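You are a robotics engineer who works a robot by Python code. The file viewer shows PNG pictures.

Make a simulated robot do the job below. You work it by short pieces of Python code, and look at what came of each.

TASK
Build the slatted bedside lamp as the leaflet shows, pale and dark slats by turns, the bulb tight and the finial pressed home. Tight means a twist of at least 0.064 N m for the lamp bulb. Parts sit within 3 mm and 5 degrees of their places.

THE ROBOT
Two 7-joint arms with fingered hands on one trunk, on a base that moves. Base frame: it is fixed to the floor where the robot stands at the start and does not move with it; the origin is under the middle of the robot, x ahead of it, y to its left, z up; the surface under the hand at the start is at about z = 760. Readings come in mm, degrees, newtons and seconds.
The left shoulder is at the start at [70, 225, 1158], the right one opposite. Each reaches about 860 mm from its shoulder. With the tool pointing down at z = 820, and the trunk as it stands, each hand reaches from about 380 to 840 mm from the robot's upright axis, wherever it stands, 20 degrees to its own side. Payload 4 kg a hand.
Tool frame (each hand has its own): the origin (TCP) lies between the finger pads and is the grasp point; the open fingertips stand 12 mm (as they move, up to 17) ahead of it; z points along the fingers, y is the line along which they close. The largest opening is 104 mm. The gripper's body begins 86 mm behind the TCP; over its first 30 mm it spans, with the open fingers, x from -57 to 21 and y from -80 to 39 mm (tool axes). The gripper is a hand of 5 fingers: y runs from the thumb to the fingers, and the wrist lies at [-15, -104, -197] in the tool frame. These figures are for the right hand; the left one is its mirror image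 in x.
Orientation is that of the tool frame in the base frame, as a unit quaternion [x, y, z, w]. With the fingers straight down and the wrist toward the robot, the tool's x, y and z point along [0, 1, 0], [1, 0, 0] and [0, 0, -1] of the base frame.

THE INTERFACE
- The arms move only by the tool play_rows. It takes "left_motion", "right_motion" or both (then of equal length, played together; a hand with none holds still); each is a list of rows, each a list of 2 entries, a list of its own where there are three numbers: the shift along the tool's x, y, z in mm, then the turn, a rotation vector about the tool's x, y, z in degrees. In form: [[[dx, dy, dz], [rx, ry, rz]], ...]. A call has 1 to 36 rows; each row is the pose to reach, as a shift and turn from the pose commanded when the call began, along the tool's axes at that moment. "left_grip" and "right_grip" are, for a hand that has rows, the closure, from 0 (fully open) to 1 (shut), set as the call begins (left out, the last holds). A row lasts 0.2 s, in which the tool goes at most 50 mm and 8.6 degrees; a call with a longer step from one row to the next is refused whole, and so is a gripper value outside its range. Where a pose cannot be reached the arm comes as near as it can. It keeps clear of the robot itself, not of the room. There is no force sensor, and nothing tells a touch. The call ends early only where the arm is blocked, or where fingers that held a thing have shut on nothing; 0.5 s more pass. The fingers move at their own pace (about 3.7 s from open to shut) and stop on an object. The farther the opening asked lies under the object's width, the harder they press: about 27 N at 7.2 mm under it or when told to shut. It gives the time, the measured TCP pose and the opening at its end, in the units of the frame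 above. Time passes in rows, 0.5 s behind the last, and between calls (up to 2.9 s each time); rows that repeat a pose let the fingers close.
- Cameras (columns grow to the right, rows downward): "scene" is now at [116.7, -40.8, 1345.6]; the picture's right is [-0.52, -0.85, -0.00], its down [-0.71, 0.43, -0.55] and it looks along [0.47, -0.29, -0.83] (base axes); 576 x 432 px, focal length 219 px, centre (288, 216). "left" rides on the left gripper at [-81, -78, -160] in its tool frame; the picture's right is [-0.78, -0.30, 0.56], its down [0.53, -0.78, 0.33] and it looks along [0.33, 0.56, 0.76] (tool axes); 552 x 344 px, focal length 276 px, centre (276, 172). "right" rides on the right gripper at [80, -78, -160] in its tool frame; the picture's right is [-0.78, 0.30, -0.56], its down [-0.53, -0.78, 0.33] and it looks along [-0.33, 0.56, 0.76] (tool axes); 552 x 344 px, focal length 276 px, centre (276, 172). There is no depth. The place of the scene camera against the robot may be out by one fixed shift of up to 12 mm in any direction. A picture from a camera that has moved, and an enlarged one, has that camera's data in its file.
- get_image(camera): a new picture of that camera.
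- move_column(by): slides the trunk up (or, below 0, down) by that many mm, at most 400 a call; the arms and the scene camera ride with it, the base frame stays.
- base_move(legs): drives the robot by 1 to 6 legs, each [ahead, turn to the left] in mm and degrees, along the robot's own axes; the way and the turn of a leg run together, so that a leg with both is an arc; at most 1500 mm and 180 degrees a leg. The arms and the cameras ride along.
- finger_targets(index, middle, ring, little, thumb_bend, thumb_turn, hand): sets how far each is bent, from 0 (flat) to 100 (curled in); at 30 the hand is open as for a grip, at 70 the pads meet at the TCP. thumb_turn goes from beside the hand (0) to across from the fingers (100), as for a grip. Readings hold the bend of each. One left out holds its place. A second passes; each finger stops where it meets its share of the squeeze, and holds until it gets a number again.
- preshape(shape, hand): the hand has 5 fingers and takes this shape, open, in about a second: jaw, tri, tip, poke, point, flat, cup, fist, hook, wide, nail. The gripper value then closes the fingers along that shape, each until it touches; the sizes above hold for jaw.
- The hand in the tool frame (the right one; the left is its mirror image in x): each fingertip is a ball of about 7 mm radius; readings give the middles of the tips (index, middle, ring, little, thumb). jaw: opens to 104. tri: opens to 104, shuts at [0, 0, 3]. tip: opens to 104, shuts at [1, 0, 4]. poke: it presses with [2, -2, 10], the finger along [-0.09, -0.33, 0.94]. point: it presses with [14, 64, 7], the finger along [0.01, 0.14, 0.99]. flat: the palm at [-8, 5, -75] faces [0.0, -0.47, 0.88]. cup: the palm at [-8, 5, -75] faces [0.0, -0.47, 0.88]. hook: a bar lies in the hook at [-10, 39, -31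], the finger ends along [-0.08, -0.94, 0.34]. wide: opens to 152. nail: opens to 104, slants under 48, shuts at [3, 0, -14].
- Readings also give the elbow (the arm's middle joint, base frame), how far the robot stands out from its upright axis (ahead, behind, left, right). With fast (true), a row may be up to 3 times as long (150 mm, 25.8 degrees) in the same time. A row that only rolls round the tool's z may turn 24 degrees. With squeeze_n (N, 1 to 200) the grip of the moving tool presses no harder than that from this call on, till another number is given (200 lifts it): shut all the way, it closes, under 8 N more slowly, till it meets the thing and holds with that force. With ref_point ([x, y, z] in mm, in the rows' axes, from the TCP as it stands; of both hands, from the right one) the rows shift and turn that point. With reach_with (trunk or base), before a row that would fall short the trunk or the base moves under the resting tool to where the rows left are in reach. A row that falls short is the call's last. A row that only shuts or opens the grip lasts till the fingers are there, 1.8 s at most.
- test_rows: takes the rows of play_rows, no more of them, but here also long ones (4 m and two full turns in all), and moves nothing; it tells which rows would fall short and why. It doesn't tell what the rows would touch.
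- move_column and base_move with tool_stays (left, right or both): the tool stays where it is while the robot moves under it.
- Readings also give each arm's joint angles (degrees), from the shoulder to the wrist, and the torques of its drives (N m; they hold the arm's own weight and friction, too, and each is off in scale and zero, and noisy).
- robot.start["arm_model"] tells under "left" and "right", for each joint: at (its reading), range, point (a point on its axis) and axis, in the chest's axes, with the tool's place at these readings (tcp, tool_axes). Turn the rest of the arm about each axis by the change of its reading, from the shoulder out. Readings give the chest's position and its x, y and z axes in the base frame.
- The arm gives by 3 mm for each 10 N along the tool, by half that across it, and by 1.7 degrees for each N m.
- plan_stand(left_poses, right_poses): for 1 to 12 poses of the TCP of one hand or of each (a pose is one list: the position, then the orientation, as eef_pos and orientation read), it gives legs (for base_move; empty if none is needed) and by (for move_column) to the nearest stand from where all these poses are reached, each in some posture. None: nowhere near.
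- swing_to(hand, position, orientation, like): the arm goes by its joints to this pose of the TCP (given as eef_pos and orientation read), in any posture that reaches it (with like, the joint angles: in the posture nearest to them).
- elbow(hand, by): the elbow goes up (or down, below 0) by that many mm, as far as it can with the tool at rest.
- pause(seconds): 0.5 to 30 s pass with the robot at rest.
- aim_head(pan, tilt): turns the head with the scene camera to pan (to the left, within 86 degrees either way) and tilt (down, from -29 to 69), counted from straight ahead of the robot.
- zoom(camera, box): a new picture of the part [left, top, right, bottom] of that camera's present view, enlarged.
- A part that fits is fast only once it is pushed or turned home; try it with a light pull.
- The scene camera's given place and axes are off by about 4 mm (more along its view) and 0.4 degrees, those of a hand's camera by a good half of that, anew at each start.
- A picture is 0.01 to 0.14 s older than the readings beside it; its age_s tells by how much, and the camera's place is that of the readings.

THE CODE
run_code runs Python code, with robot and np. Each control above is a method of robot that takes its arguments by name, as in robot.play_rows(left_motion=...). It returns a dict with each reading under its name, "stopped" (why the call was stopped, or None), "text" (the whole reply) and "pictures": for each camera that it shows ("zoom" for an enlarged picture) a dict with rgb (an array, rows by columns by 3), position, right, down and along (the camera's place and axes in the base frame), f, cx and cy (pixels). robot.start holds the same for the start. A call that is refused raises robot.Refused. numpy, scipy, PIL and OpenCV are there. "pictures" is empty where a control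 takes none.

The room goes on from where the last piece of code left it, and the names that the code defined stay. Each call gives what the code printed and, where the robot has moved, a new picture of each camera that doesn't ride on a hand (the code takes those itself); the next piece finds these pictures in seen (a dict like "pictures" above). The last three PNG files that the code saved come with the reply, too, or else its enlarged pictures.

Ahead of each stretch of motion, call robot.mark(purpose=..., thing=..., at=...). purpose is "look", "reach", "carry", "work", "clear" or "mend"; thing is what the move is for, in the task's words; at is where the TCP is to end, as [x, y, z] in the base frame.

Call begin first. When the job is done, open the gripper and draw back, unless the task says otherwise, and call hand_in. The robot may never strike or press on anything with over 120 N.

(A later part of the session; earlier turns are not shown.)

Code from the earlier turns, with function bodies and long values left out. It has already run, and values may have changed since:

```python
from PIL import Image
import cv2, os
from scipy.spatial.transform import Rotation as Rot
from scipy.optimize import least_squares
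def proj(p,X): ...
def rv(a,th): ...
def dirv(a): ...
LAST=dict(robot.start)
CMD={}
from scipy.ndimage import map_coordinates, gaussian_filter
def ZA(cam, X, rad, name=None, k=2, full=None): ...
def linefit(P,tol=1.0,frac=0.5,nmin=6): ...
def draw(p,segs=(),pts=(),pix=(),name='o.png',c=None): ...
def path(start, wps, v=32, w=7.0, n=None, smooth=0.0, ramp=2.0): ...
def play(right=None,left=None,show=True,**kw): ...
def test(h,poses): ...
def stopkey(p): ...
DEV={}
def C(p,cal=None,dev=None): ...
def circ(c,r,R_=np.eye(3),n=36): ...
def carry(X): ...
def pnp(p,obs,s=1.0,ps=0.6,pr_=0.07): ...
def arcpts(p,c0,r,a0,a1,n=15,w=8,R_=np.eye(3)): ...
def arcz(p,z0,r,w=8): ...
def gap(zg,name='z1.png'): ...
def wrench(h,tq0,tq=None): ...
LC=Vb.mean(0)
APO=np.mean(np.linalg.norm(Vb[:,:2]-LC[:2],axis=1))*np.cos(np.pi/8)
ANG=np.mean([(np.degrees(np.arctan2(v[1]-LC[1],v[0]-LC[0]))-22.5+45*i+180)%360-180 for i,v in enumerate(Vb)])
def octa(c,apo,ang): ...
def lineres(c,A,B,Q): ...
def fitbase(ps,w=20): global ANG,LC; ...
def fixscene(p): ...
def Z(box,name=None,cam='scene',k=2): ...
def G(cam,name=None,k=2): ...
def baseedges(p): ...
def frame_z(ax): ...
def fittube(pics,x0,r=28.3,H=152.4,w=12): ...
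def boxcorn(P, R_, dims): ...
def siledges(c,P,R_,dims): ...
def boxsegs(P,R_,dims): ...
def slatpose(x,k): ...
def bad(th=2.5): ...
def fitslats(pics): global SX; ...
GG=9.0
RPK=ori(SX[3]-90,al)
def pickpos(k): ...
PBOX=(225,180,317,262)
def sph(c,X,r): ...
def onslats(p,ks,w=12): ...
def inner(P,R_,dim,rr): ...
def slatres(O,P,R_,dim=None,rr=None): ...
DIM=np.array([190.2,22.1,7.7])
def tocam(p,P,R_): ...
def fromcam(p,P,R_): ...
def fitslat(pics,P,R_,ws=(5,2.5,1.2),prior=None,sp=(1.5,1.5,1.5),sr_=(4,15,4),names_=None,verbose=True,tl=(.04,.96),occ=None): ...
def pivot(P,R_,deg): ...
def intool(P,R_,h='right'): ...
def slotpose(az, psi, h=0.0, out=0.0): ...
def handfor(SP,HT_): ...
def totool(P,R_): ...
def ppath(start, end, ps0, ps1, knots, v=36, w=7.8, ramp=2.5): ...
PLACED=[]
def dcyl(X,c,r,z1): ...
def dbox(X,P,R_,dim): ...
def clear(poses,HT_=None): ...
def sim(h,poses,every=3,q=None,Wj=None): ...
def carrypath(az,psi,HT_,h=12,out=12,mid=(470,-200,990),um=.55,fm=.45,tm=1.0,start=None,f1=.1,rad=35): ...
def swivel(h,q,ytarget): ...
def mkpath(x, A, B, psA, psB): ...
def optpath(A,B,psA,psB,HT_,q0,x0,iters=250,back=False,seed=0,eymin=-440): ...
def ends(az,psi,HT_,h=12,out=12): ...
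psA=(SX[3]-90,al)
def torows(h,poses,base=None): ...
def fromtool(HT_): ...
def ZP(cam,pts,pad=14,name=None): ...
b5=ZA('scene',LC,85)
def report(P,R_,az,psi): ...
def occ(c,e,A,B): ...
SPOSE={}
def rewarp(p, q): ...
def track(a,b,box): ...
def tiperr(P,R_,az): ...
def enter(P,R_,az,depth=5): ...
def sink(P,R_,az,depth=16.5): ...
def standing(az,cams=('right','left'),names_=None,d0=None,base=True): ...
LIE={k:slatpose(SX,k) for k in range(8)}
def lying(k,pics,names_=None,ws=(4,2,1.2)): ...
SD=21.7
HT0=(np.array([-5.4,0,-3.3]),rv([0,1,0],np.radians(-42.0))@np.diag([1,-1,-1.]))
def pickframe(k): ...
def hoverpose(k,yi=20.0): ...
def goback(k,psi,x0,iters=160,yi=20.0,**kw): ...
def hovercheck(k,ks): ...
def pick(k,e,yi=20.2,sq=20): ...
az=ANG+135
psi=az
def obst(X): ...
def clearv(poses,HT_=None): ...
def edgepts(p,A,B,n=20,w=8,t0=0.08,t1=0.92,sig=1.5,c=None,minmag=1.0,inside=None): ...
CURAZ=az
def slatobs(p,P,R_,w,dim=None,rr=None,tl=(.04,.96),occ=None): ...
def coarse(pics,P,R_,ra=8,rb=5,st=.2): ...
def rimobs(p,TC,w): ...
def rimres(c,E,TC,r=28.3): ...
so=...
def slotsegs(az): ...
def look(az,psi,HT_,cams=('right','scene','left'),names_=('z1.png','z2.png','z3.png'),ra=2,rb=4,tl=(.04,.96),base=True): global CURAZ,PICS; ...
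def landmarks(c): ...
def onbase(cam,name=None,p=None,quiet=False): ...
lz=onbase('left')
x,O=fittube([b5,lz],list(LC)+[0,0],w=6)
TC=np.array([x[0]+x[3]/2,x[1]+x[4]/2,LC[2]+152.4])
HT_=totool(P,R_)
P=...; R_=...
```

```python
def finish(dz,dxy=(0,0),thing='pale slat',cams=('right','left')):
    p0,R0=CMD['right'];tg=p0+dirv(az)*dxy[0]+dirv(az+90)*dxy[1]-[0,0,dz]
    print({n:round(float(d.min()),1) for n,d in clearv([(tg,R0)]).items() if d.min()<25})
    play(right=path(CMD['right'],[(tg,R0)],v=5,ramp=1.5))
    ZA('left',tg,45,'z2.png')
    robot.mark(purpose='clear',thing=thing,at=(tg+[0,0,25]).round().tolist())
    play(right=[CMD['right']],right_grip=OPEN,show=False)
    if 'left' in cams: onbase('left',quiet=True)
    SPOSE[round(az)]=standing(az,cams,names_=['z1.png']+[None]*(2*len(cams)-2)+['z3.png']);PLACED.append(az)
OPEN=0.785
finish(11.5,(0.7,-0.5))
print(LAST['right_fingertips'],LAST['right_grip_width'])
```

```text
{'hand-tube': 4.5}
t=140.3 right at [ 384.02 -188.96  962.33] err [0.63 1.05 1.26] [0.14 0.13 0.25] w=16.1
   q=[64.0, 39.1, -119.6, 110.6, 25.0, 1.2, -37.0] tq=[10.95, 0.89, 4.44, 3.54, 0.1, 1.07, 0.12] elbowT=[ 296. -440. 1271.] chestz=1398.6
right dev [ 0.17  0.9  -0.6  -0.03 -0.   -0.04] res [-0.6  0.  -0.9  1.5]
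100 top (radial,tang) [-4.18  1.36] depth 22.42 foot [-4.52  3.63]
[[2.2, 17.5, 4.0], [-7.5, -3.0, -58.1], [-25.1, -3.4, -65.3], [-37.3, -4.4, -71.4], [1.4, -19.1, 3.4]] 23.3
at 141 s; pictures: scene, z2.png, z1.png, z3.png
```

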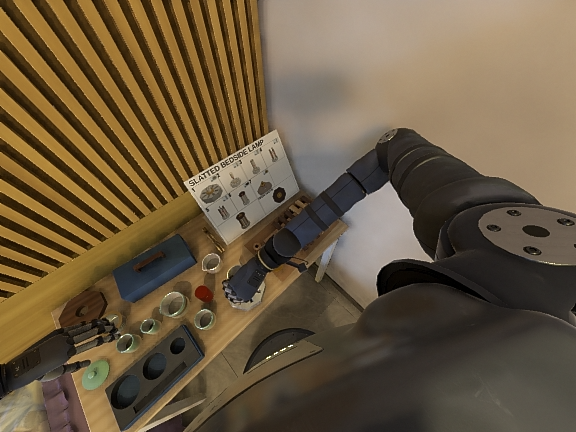

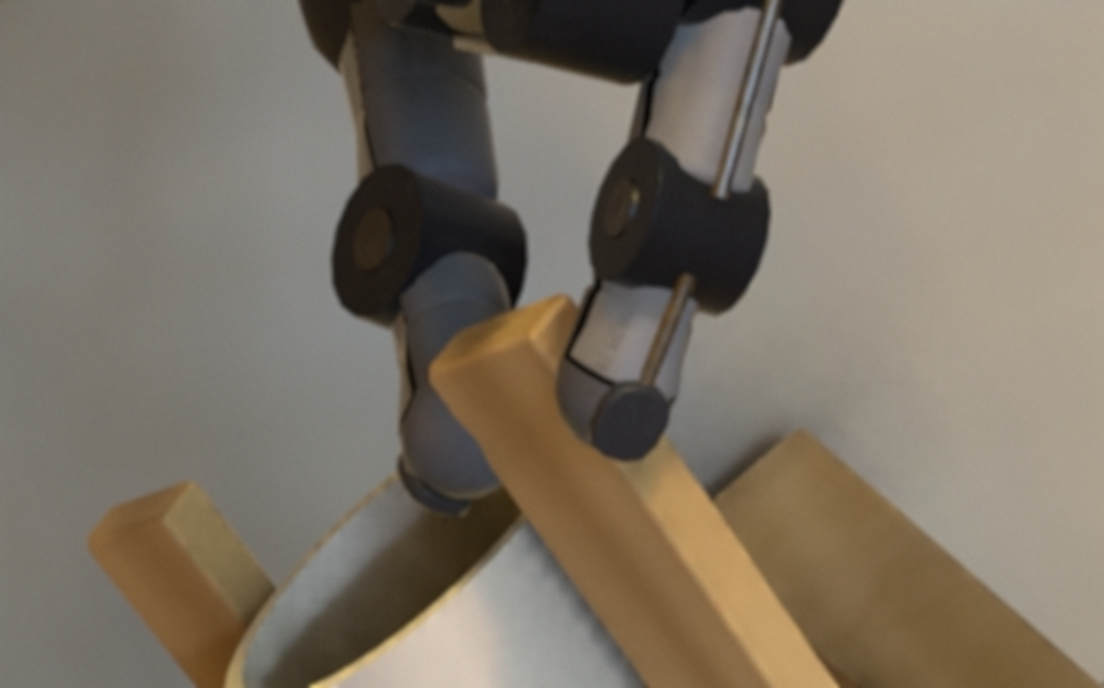

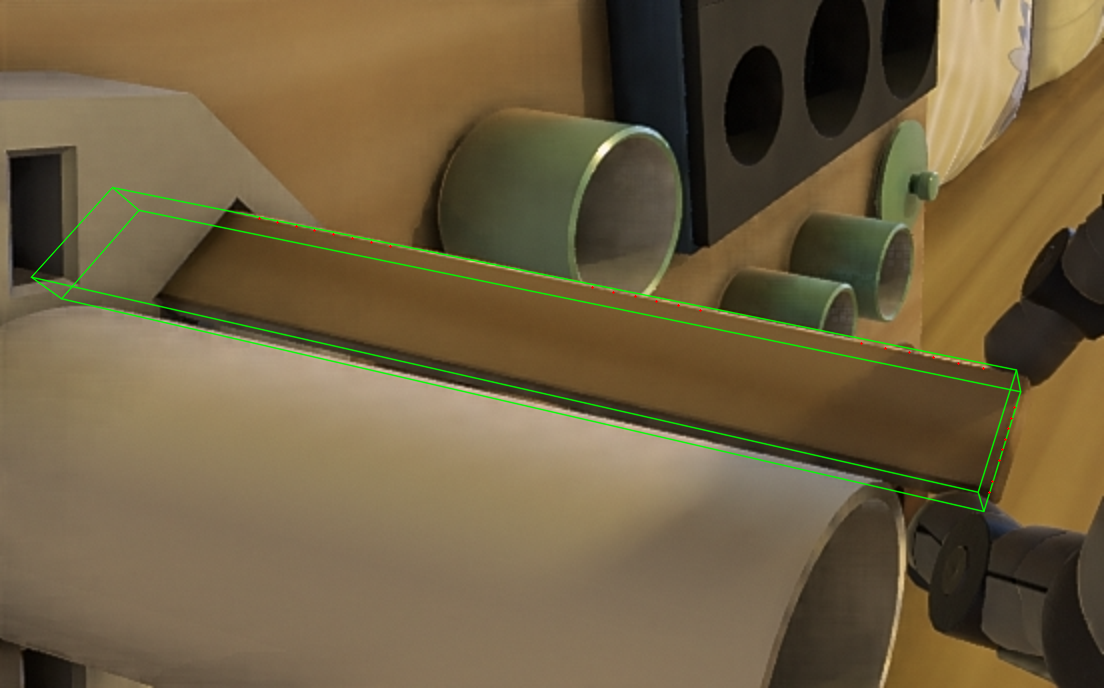

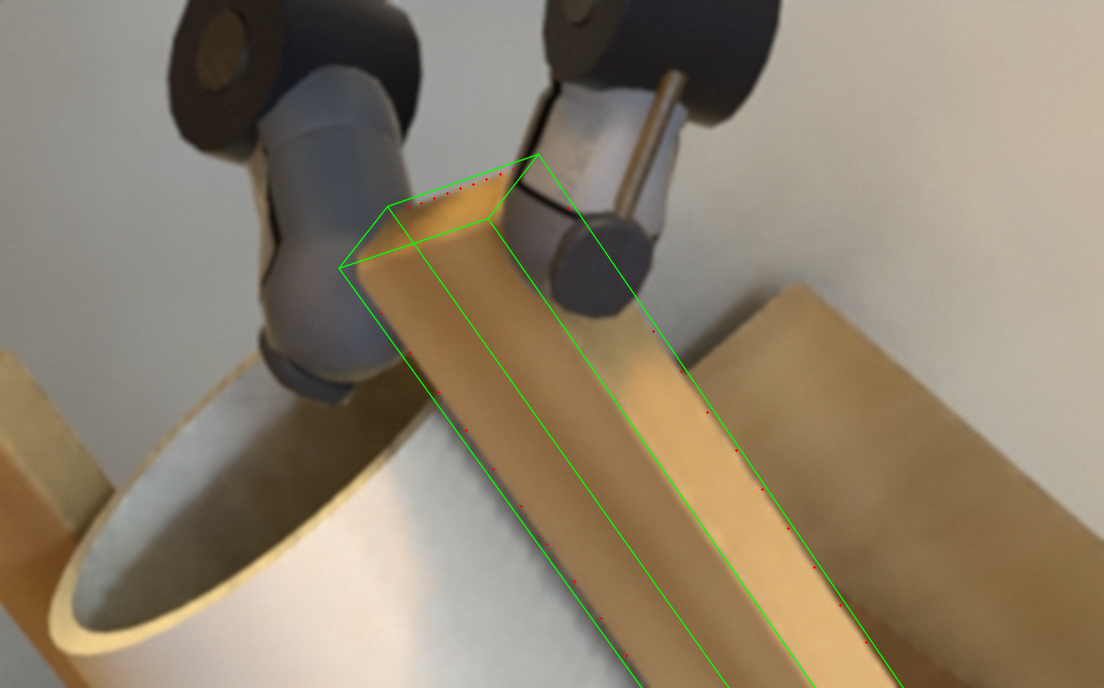

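```python
SPOSE.pop(round(az))
def standing(az,cams=('scene','left'),names_=None,pics=None):
    sv_=list(PLACED);PLACED[:]=[a for a in PLACED if round(a)!=round(az)];P0,R0=slotpose(az,az,-SD);m0=LC+dirv(az)*45.15-[0,0,11]
    def pose(x):
        top=P0+dirv(az)*x[0]+dirv(az+90)*x[1]+[0,0,x[2]];a=m0-top;a/=np.linalg.norm(a);w=R0[:,1]-a*(a@R0[:,1]);w/=np.linalg.norm(w);return top,np.stack([a,w,np.cross(a,w)],1)
    try:
        pics=pics or [ZP(c,[P0,P0-[0,0,50]],22) for c in cams];x=np.zeros(3)
        for w in (3,1.6,1.0):
            O=sum([slatobs(p,*pose(x),w,tl=(.01,.4),occ=occ) for p in pics],[])
            def res(d):
                r=slatres(O,*pose(x+d));r=np.concatenate([[e[:len(e)//2].mean(),e[len(e)//2:].mean()] for e in r])/0.15;f=2*w
                return np.concatenate([np.sign(r)*f*np.sqrt(np.log1p((r/f)**2)),(x+d)/3])
            so=least_squares(res,np.zeros(3),jac='3-point');x=x+so.x
    finally: PLACED[:]=sv_
    print(round(az),'top (radial,tang)',x[:2],'depth',round(SD-x[2],2),'sd',np.sqrt(np.diag(np.linalg.inv(so.jac.T@so.jac))),[(o['p']['cam'][0],o['ax'],round(float(e.mean()),1)) for o,e in zip(O,slatres(O,*pose(x)))])
    for p,n in zip(pics,names_ or []):
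        if n: draw(p,boxsegs(*pose(x),DIM),name=n)
    return pose(x)
pp=goback(5,psi,[400,-330,950,.25,.45,410,-110,1000,.6,.75,-5,-5,8,.92,.93],yi=18.7,iters=220)
if test('right',pp):
    robot.mark(purpose='reach',thing='pale slat',at=pickframe(5)[0].round(1).tolist())
    play(right=pp)
    e_,a_=hovercheck(5,[3,4,5,6,7])
    b5=ZA('scene',LC+[0,0,75],95,'z3.png');fitbase([b5],w=10);onbase('left',quiet=True)
    for a in PLACED: SPOSE[round(a)]=standing(a)
```

```text
49.1 32 {'ey': -442, 'er': np.float64(0.0), 'mg': 12, 'j6': 4, 'dq': 10, 'q': array([-16.,  29., -17.,  82., -44., -38., 151.])} [ 400.17 -268.86  913.95    0.17    0.41  412.37  -76.49  998.81    0.62    0.62    4.67   16.88    9.59    0.94    0.93] {'hand-tube': (27, 0), 'hand-table': (23, 31), 'hand-slats': (11, 0), 'hand-lying': (8, 31)}
34 rows: every row is in reach
t=148.3 right at [ 215.96 -568.79  800.26] err [ 1.15  0.47 -0.7 ] [0.06 0.08 0.23] w=21.8
   q=[-14.9, 30.5, -19.5, 81.5, -43.4, -38.9, 153.2] tq=[2.74, 6.61, 3.23, 4.86, -0.53, -0.23, -0.05] elbowT=[  16. -343. 1114.] chestz=1398.0
onslats [ 0.16 -0.11 -0.45  0.02  0.03  0.01] 15 0.25
TCP by camera - commanded, (along,left,up): [ 0.95  0.91 -0.92] [-0.1, 17.9, 3.9] [-0.3, -18.8, 3.0]
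base [ 391.86 -231.98  792.63] -35.5 rms 0.46 [7]
-80 top (radial,tang) [-0.08 -0.37] depth 22.21 sd [0.13 0.07 0.11] [('s', 0, -0.1), ('s', 0, -0.1), ('s', 1, 0.0), ('l', 0, -0.0), ('l', 1, -0.0)]
100 top (radial,tang) [-0.11  0.27] depth 21.97 sd [0.1  0.1  0.13] [('s', 0, -0.1), ('s', 0, -0.1), ('l', 0, 0.0), ('l', 0, 0.0), ('l', 1, -0.0)]
at 148 s; pictures: scene, z1.png, z2.png, z3.png
```

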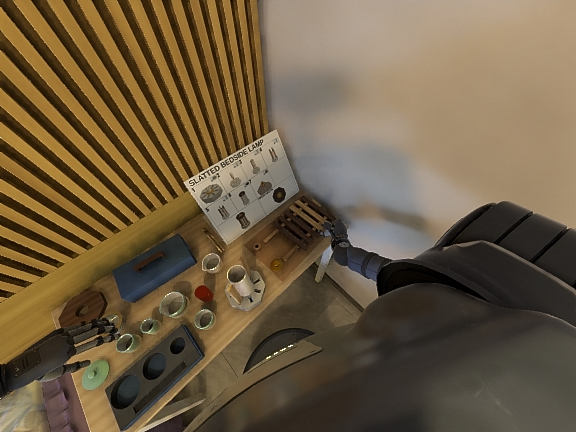

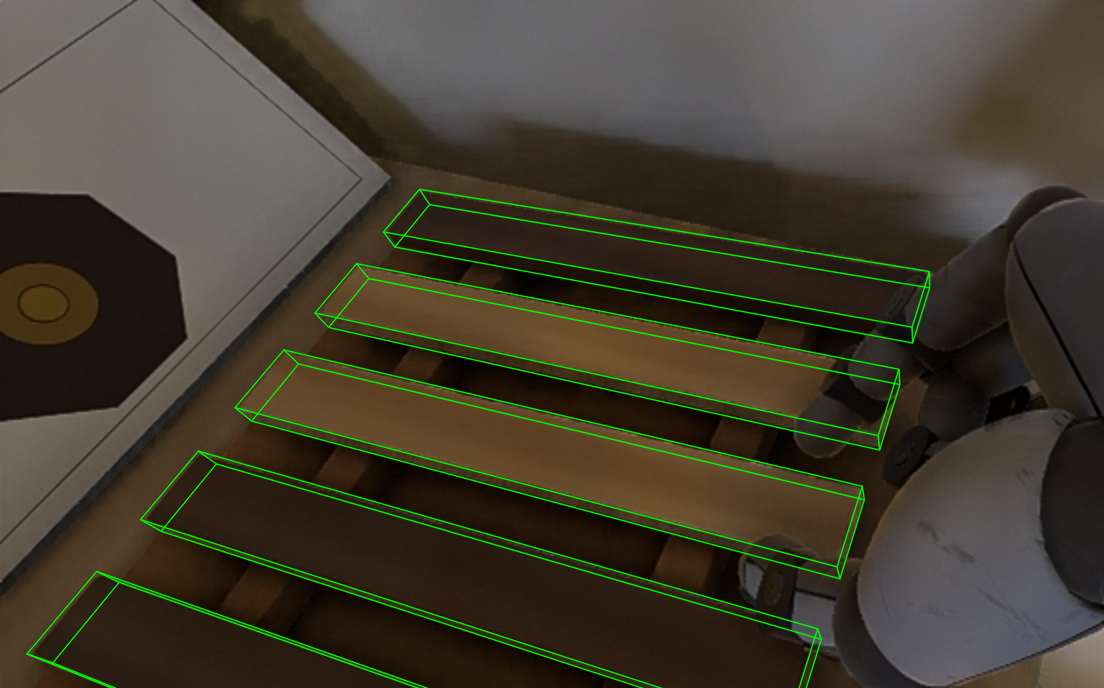

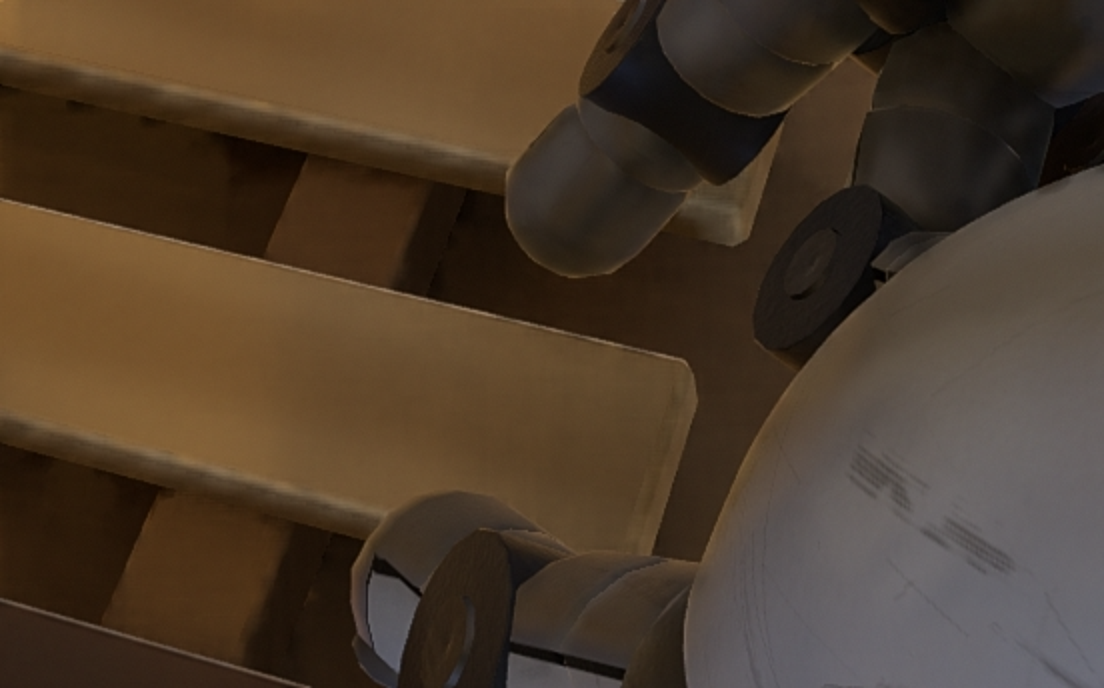

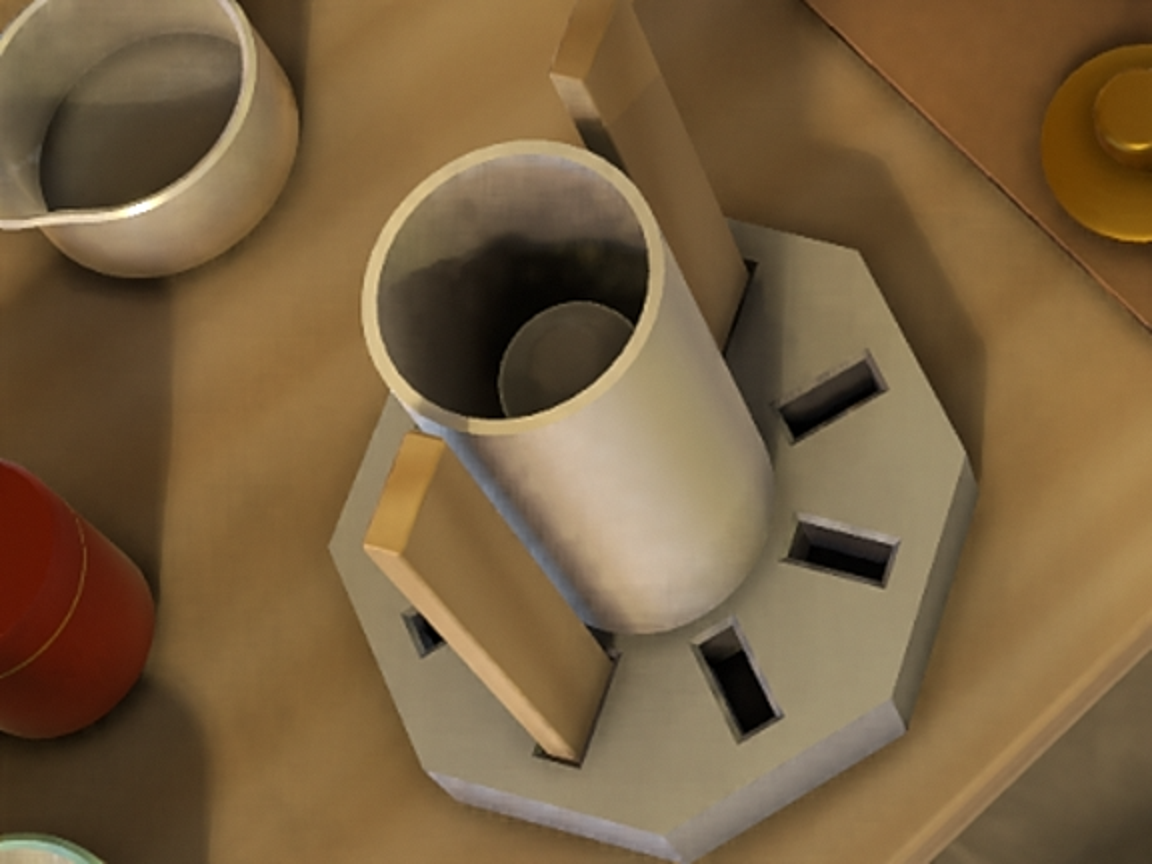

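```python
SD=22.0
c,g_,lf=pickframe(5);c=c-e_-lf*0.5
play(right=path(CMD['right'],[(c+[0,0,11],RPK,7),(c,RPK,4)],ramp=1),show=False)
Z(PBOX,'z1.png',cam='right')
play(right=[(c+lf*.3,RPK)]*4,right_grip=1.0,squeeze_n=20)
print(LAST['right_fingertips'][0],LAST['right_fingertips'][4])
a=Z((30,60,330,290),cam='right');_=draw(a,sum([boxsegs(*LIE[j],DIM) for j in LIE],[]),name='z2.png');_=Z(PBOX,'z3.png',cam='right')
```

```text
t=151.2 right at [ 214.16 -568.61  783.44] err [0.62 1.39 0.55] [0.07 0.08 0.18] w=14.2
   q=[-14.5, 26.2, -15.7, 77.0, -47.8, -34.6, 153.0] tq=[3.23, 6.07, 2.66, 4.79, -0.55, -0.13, -0.02] elbowT=[  21. -325. 1105.] chestz=1398.1
[2.0, 13.8, 4.6] [-0.4, -15.7, 2.8]
at 151 s; pictures: scene, z1.png, z2.png, z3.png
```

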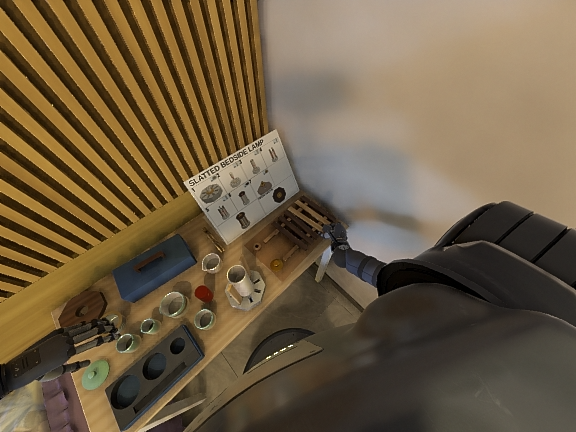

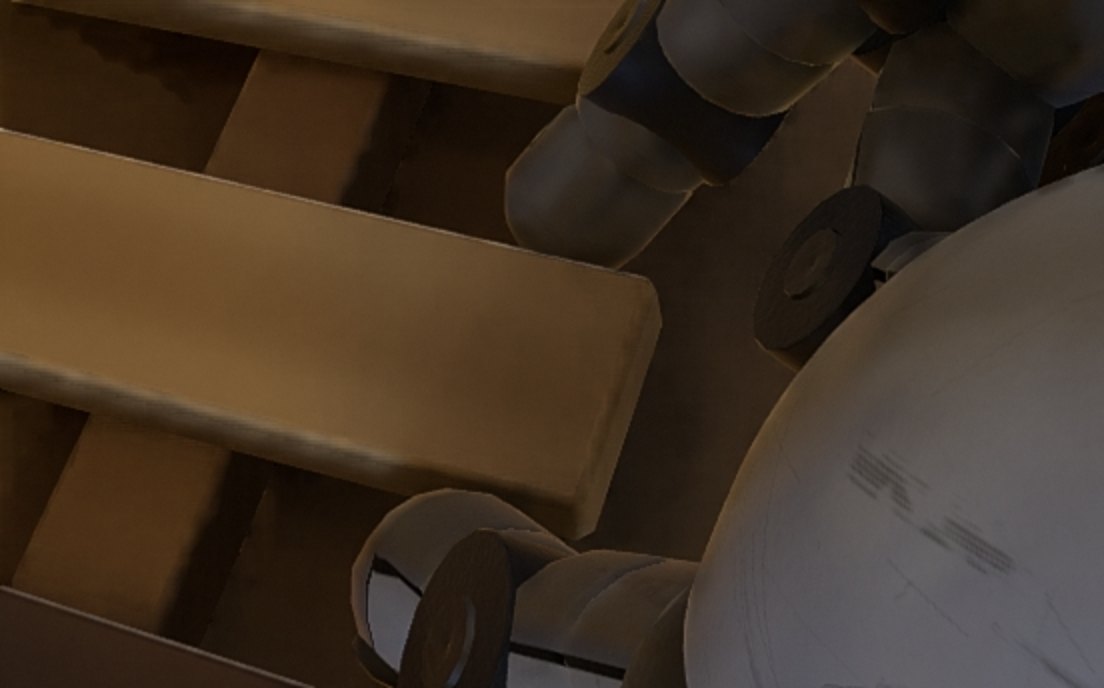

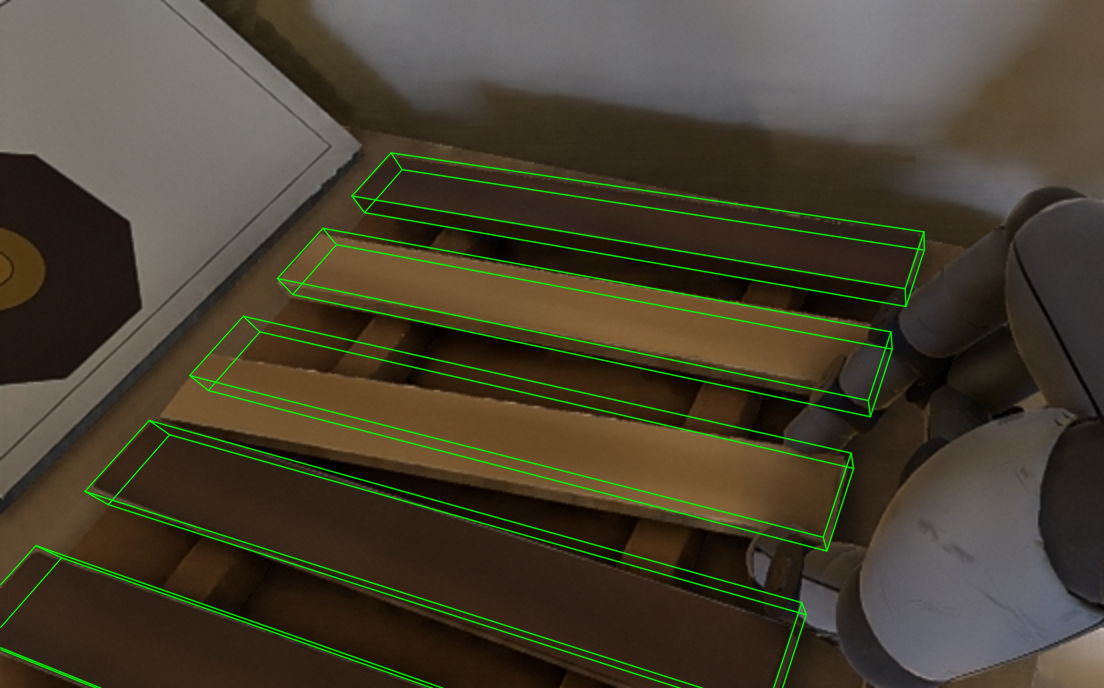

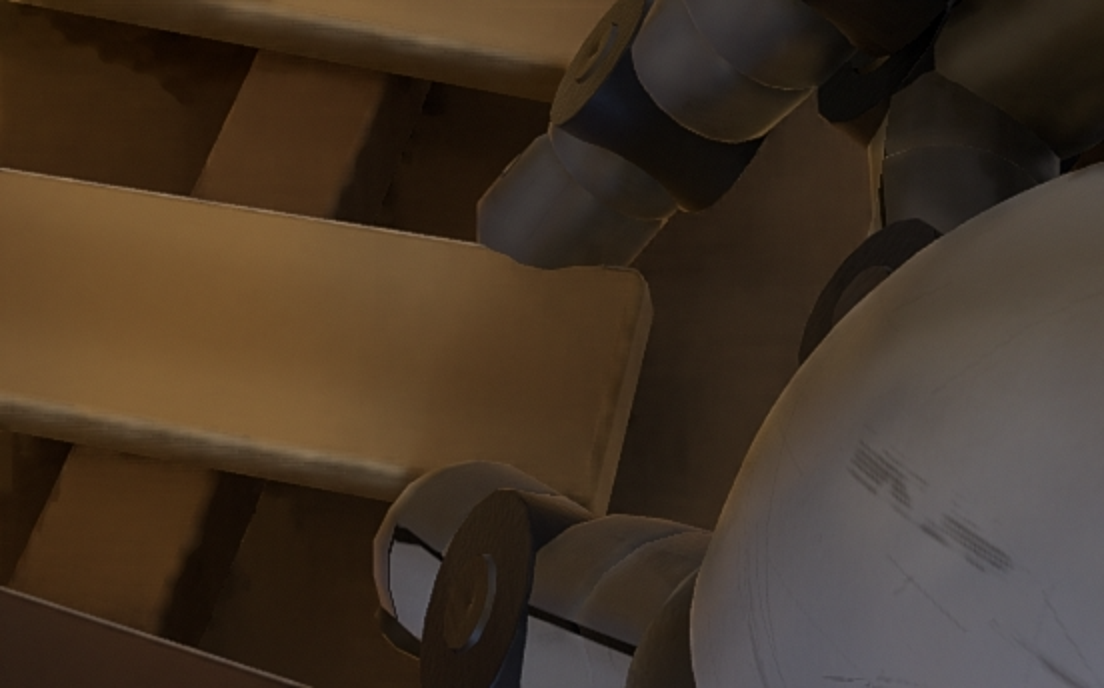

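```python
del LIE[5]
az=ANG-135;psi=az+180;HT_=(HT0[0],HT0[1]@rv([0,0,1],np.radians(2)));print(*intool(*fromtool(HT_)))
B,psB=ends(az,psi,HT_,8,10)
xa,pa=optpath(CMD['right'],B,psA,psB,HT_,LAST['right_joint angles'],[410,-370,900,.25,.35,400,-230,985,.62,.75,-10,-40,8,.95,.98],200)
if test('right',pa):
    robot.mark(purpose='carry',thing='pale slat',at=handfor(slotpose(az,psi,-16),HT_)[0].round(1).tolist())
    play(right=pa);print(LAST['right_fingertips'])
    onbase('left',quiet=True);P,R_=look(az,psi,HT_,ra=2.4,rb=5)
    _=draw(PICS[0],boxsegs(P,R_,DIM),name='z2.png')
```

```text
end in tool [-5.4  0.  -3.3] alpha 42.0 side -2.0 width axis [-0.026, -0.999, -0.023] pinch in slat [ 8.41 -0.29 -1.57]
30.7 24 {'ey': -415, 'er': np.float64(0.0), 'mg': 11, 'j6': 35, 'dq': 9, 'q': array([ 22.,  25., -92., 122., -39., -96.,  27.])} [ 416.87 -304.57  934.58    0.21    0.28  409.26 -273.62  992.94    0.46    0.57  -27.55  -65.45   17.96    0.9     0.97] {'hand-tube': (31, 23), 'hand-table': (12, 0), 'hand-slats': (34, 23), 'hand-lying': (1, 0), 'slat-tube': (16, 23), 'slat-base': (8, 23), 'slat-fin': (33, 15), 'slat-table': (14, 0), 'slat-lying': (10, 0)}
24 rows: every row is in reach
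t=156.7 right at [ 339.96 -237.41  983.68] err [ 2.46  2.5  -0.93] [0.16 0.21 0.31] w=14.2
   q=[21.8, 24.5, -92.2, 121.6, -38.2, -96.0, 26.8] tq=[5.76, -0.12, 2.91, 5.99, -0.91, 0.17, 0.08] elbowT=[ 193. -337. 1112.] chestz=1398.6
[[-0.5, 14.1, 3.4], [-8.2, -3.8, -58.7], [-26.0, -5.2, -66.8], [-37.0, -5.8, -70.9], [2.1, -17.5, 3.0]]
right dev [-0.01  1.07 -1.06 -0.05  0.   -0.03] res [ 0.   0.2  0.2  0.1 -0.4  0.4  0.3  1.2]
coarse [ 0.   0.  -4.6] 5.94
slat: change [ 1.67 -0.12 -0.33  0.77  0.14  0.14] tip [ 351.73 -239.47  799.52] sd [0.11 0.1  0.1 ] rot sd [0.78 0.07 0.07]
    [('r', 0, 32, 0.0), ('r', 0, 34, -0.13), ('r', 1, 6, 0.06), ('r', 1, 9, 0.1), ('s', 0, 10, 0.68), ('l', 0, 7, -0.06), ('l', 0, 35, -0.04), ('r', 0, 15, -0.09), ('r', 0, 17, -0.06), ('r', 1, 9, 0.08), ('l', 0, 8, -0.07)]
tip (radial,tang,up) [-4.33  0.76  6.89] rot (twist,pivot,side) [ 0.77  0.11 -4.46]
end in tool [-4.37 -0.51 -1.95] alpha 42.14 side 2.45 width axis [0.041, -0.999, 0.019] pinch in slat [ 6.77 -0.23 -1.25]
at 157 s; pictures: scene, z1.png, z2.png
```

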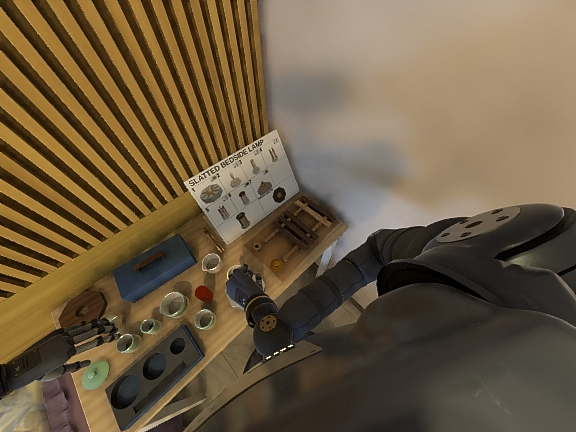

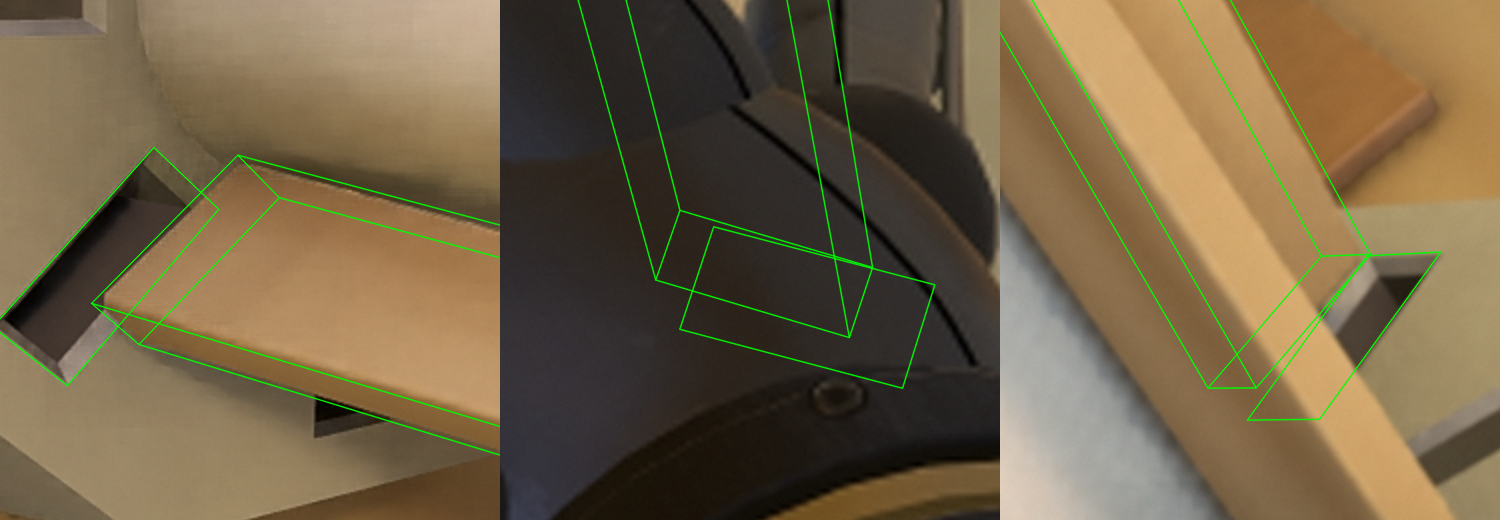

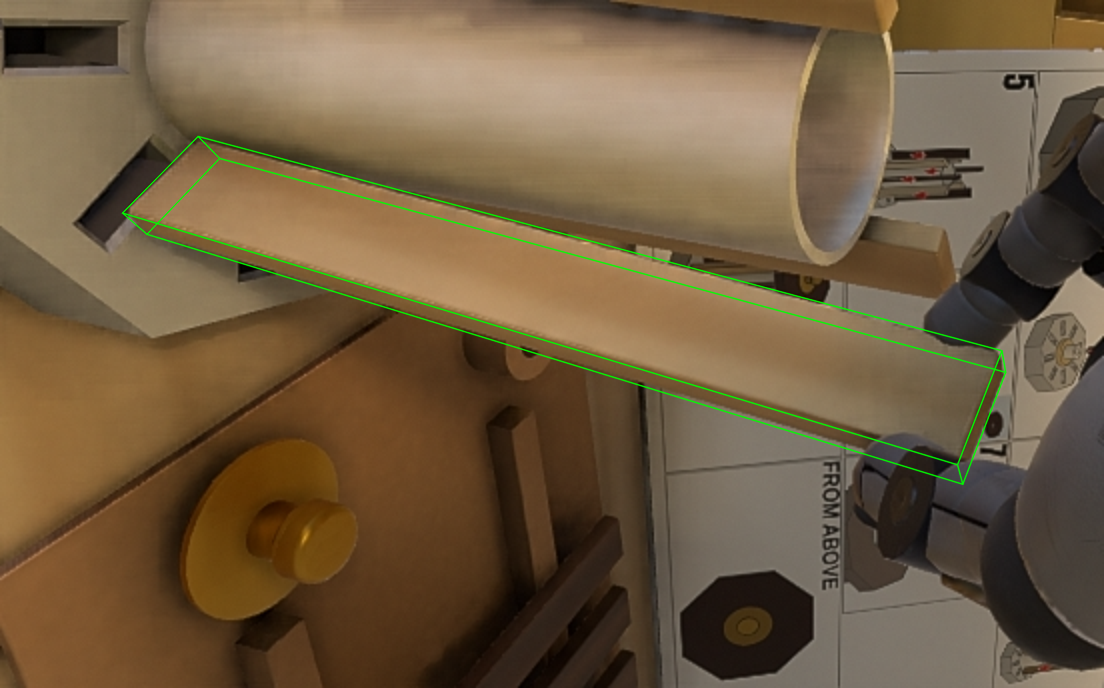

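```python
def align(cams,h=2.5):
    global HT_,P,R_
    HT_=totool(P,R_)
    play(right=path(CMD['right'],[handfor(slotpose(az,psi,h),HT_)],v=5,w=1.5))
    if 'left' in cams: onbase('left',quiet=True)
    P,R_=look(az,psi,HT_,cams=cams,ra=1,rb=4)
align(('right','left'))
```

```text
t=158.1 right at [ 346.64 -236.65  981.44] err [-0.74  1.27  0.68] [ 0.01 -0.14 -0.08] w=14.2
   q=[22.7, 22.1, -90.3, 119.9, -33.6, -97.2, 22.8] tq=[6.69, -1.35, 3.04, 5.42, -0.89, 0.02, 0.02] elbowT=[ 202. -330. 1112.] chestz=1398.6
right dev [-0.26 -0.57 -0.55  0.03 -0.03 -0.03] res [ 1.1 -0.3 -0.2  0.6  0.1 -0.3  0.6 -1.9  0.3]
coarse [0.  1.  3.4] 5.81
slat: change [-0.96  1.07 -1.03 -1.03 -0.31 -0.36] tip [ 337.38 -244.32  796.44] sd [0.1  0.11 0.12] rot sd [0.86 0.09 0.07]
    [('r', 0, 31, 0.01), ('r', 0, 34, -0.02), ('r', 1, 9, 0.58), ('r', 1, 9, -0.02), ('l', 0, 35, 0.05), ('l', 1, 6, -0.12), ('l', 1, 8, 0.16), ('r', 0, 10, -0.08), ('r', 0, 16, 0.01), ('r', 1, 9, -0.04), ('l', 0, 8, -0.1), ('l', 1, 7, 0.11)]
tip (radial,tang,up) [10.62  3.17  3.81] rot (twist,pivot,side) [-1.02  0.66  3.05]
end in tool [-5.72 -1.09 -1.96] alpha 42.78 side -0.6 width axis [-0.01, -1.0, -0.004] pinch in slat [ 7.75 -1.17 -0.27]
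at 158 s; pictures: scene, z1.png
```

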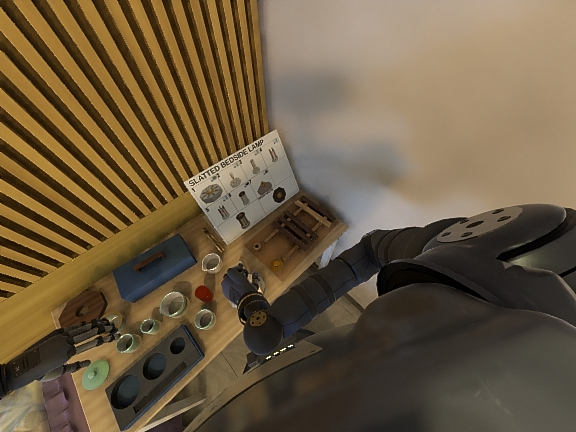

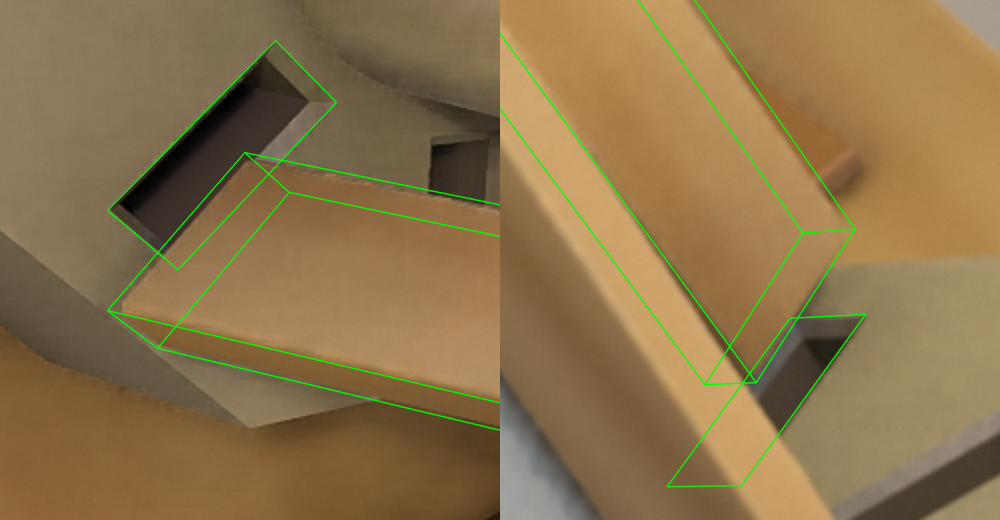

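```python
def align(cams,h=2.5,**kw):
    global HT_,P,R_
    HT_=totool(P,R_)
    play(right=path(CMD['right'],[handfor(slotpose(az,psi,h),HT_)],v=5,w=1.5),**kw);print(LAST['right_fingertips'][0],LAST['right_fingertips'][4])
    if 'left' in cams: onbase('left',quiet=True)
    P,R_=look(az,psi,HT_,cams=cams,ra=1.2,rb=4)
align(('right','left'),squeeze_n=11)
```

```text
t=159.3 right at [ 348.47 -237.    980.68] err [ 0.4  -0.16  0.87] [ 0.23 -0.04  0.29] w=14.2
   q=[22.0, 22.9, -90.4, 119.9, -35.8, -95.6, 25.7] tq=[6.32, -1.41, 2.91, 5.45, -0.92, 0.13, 0.0] elbowT=[ 196. -330. 1108.] chestz=1398.6
[1.6, 15.2, 5.1] [-0.2, -16.8, 3.0]
right dev [-0.21 -0.34 -0.74 -0.01 -0.01 -0.09] res [ 0.   0.1  0.3  0.2 -0.5  0.2  0.8 -0.1  1.4]
coarse [0.  0.2 0.8] 6.14
slat: change [-0.98 -0.42 -1.08  1.22 -0.72  0.1 ] tip [ 344.89 -239.25  796.14] sd [0.1  0.1  0.11] rot sd [0.92 0.08 0.07]
    [('r', 0, 32, 0.0), ('r', 0, 34, -0.0), ('r', 1, 9, -0.12), ('r', 1, 9, -0.07), ('l', 0, 35, 0.01), ('l', 1, 6, 0.58), ('l', 1, 6, 0.58), ('r', 0, 13, 0.03), ('r', 0, 16, -0.01), ('r', 1, 9, -0.13), ('l', 0, 8, 0.03)]
tip (radial,tang,up) [ 2.37 -0.59  3.51] rot (twist,pivot,side) [ 1.22 -0.52  0.89]
end in tool [-7.22 -0.5  -1.78] alpha 42.26 side -1.49 width axis [-0.008, -1.0, -0.03] pinch in slat [ 8.73 -0.71  0.82]
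at 159 s; pictures: scene, z1.png
```

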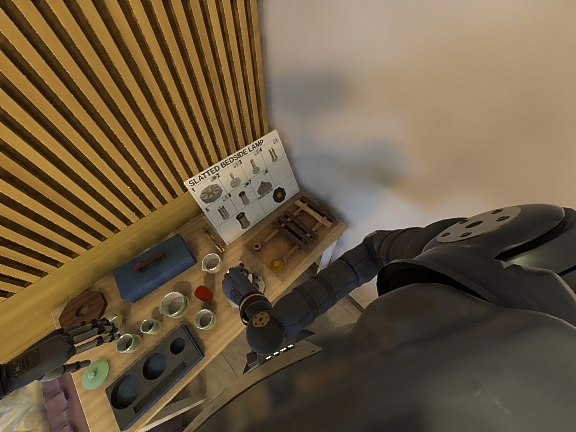

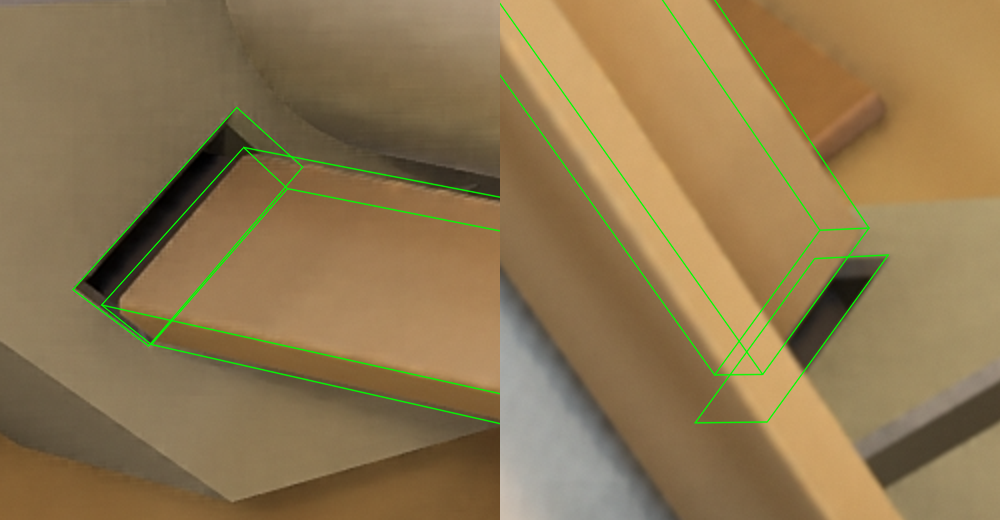

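```python
import inspect
print(az,psi)
robot.mark(purpose='carry',thing='pale slat',at=(CMD['right'][0]-[0,0,20]).round().tolist())
HT_=totool(P,R_); enter(P,R_,az)
onbase('left',quiet=True); P,R_=look(az,psi,HT_,cams=('right','left'),ra=.6,rb=2)
print(LAST['right_fingertips'][0],LAST['right_fingertips'][4])
```

```text
-170.5033349270279 9.496665072972093
t=160.6 right at [ 351.09 -236.35  971.48] err [0.58 0.68 0.18] [0.18 0.09 0.23] w=14.2
   q=[21.7, 22.6, -90.5, 118.1, -36.1, -94.3, 26.6] tq=[5.95, -0.55, 2.57, 5.72, -1.04, 0.19, 0.1] elbowT=[ 195. -334. 1107.] chestz=1398.6
right dev [-0.42 -0.19 -1.01 -0.   -0.   -0.04] res [ 0.1 -0.3  0.2  0.3 -0.5  0.2  0.1 -1.5  1.2]
coarse [ 0.  -0.6 -0.4] 4.28
slat: change [ 0.96 -0.34  0.67  0.68  0.75  0.49] tip [ 347.33 -239.21  786.68] sd [0.17 0.26 0.13] rot sd [1.28 0.16 0.08]
    [('r', 0, 35, -0.0), ('r', 0, 34, -0.02), ('r', 1, 7, -0.01), ('l', 0, 35, 0.0), ('r', 0, 14, 0.01), ('r', 0, 16, 0.02)]
tip (radial,tang,up) [-0.03 -0.23 -5.95] rot (twist,pivot,side) [ 1.9  -0.37  0.99]
end in tool [-6.04 -0.16 -1.64] alpha 42.4 side -1.58 width axis [-0.001, -0.999, -0.04] pinch in slat [ 7.77 -0.37  0.15]
[1.6, 15.2, 5.1] [-0.2, -16.8, 3.0]
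at 161 s; pictures: scene, z1.png
```

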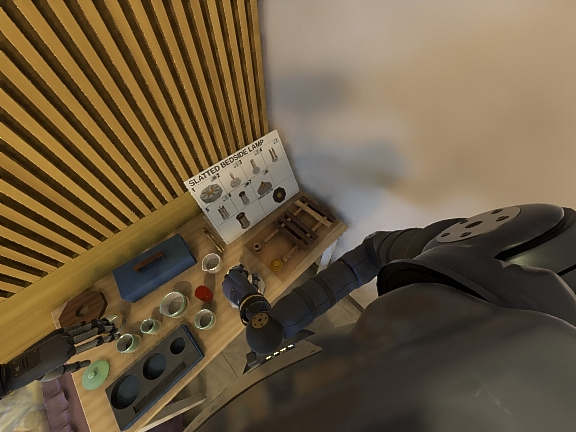

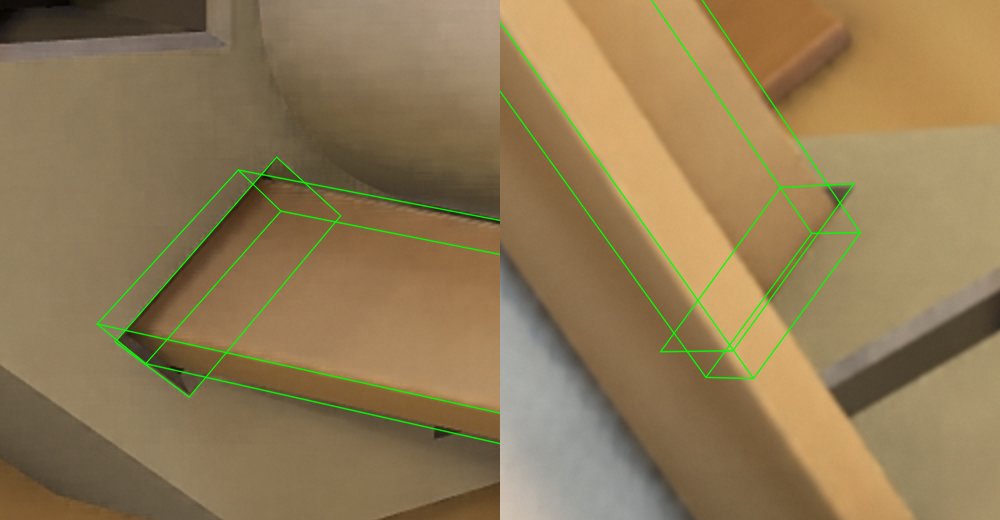

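```python
def topoff(P,az):
    d=P-(LC+dirv(az)*45.15);return np.array([d@dirv(az),d@dirv(az+90)])
o=topoff(P,az);print(o)
finish(11.0,tuple(-0.8*o))
```

```text
[-3.3   1.04]
{'hand-tube': 5.4, 'hand-slats': 9.6}
t=161.7 right at [ 346.65 -236.79  960.6 ] err [-1.12 -0.16  0.3 ] [0.12 0.11 0.22] w=14.2
   q=[20.9, 23.0, -90.9, 116.7, -36.9, -93.1, 27.9] tq=[5.89, -0.43, 2.5, 5.62, -1.01, 0.12, 0.09] elbowT=[ 190. -332. 1107.] chestz=1398.6
-171 top (radial,tang) [0.88 1.96] depth 21.76 sd [0.1  0.18 0.12] [('r', 0, -0.0), ('r', 0, -0.1), ('r', 1, -0.0), ('l', 0, 0.0)]
at 163 s; pictures: scene, z2.png, z1.png
```

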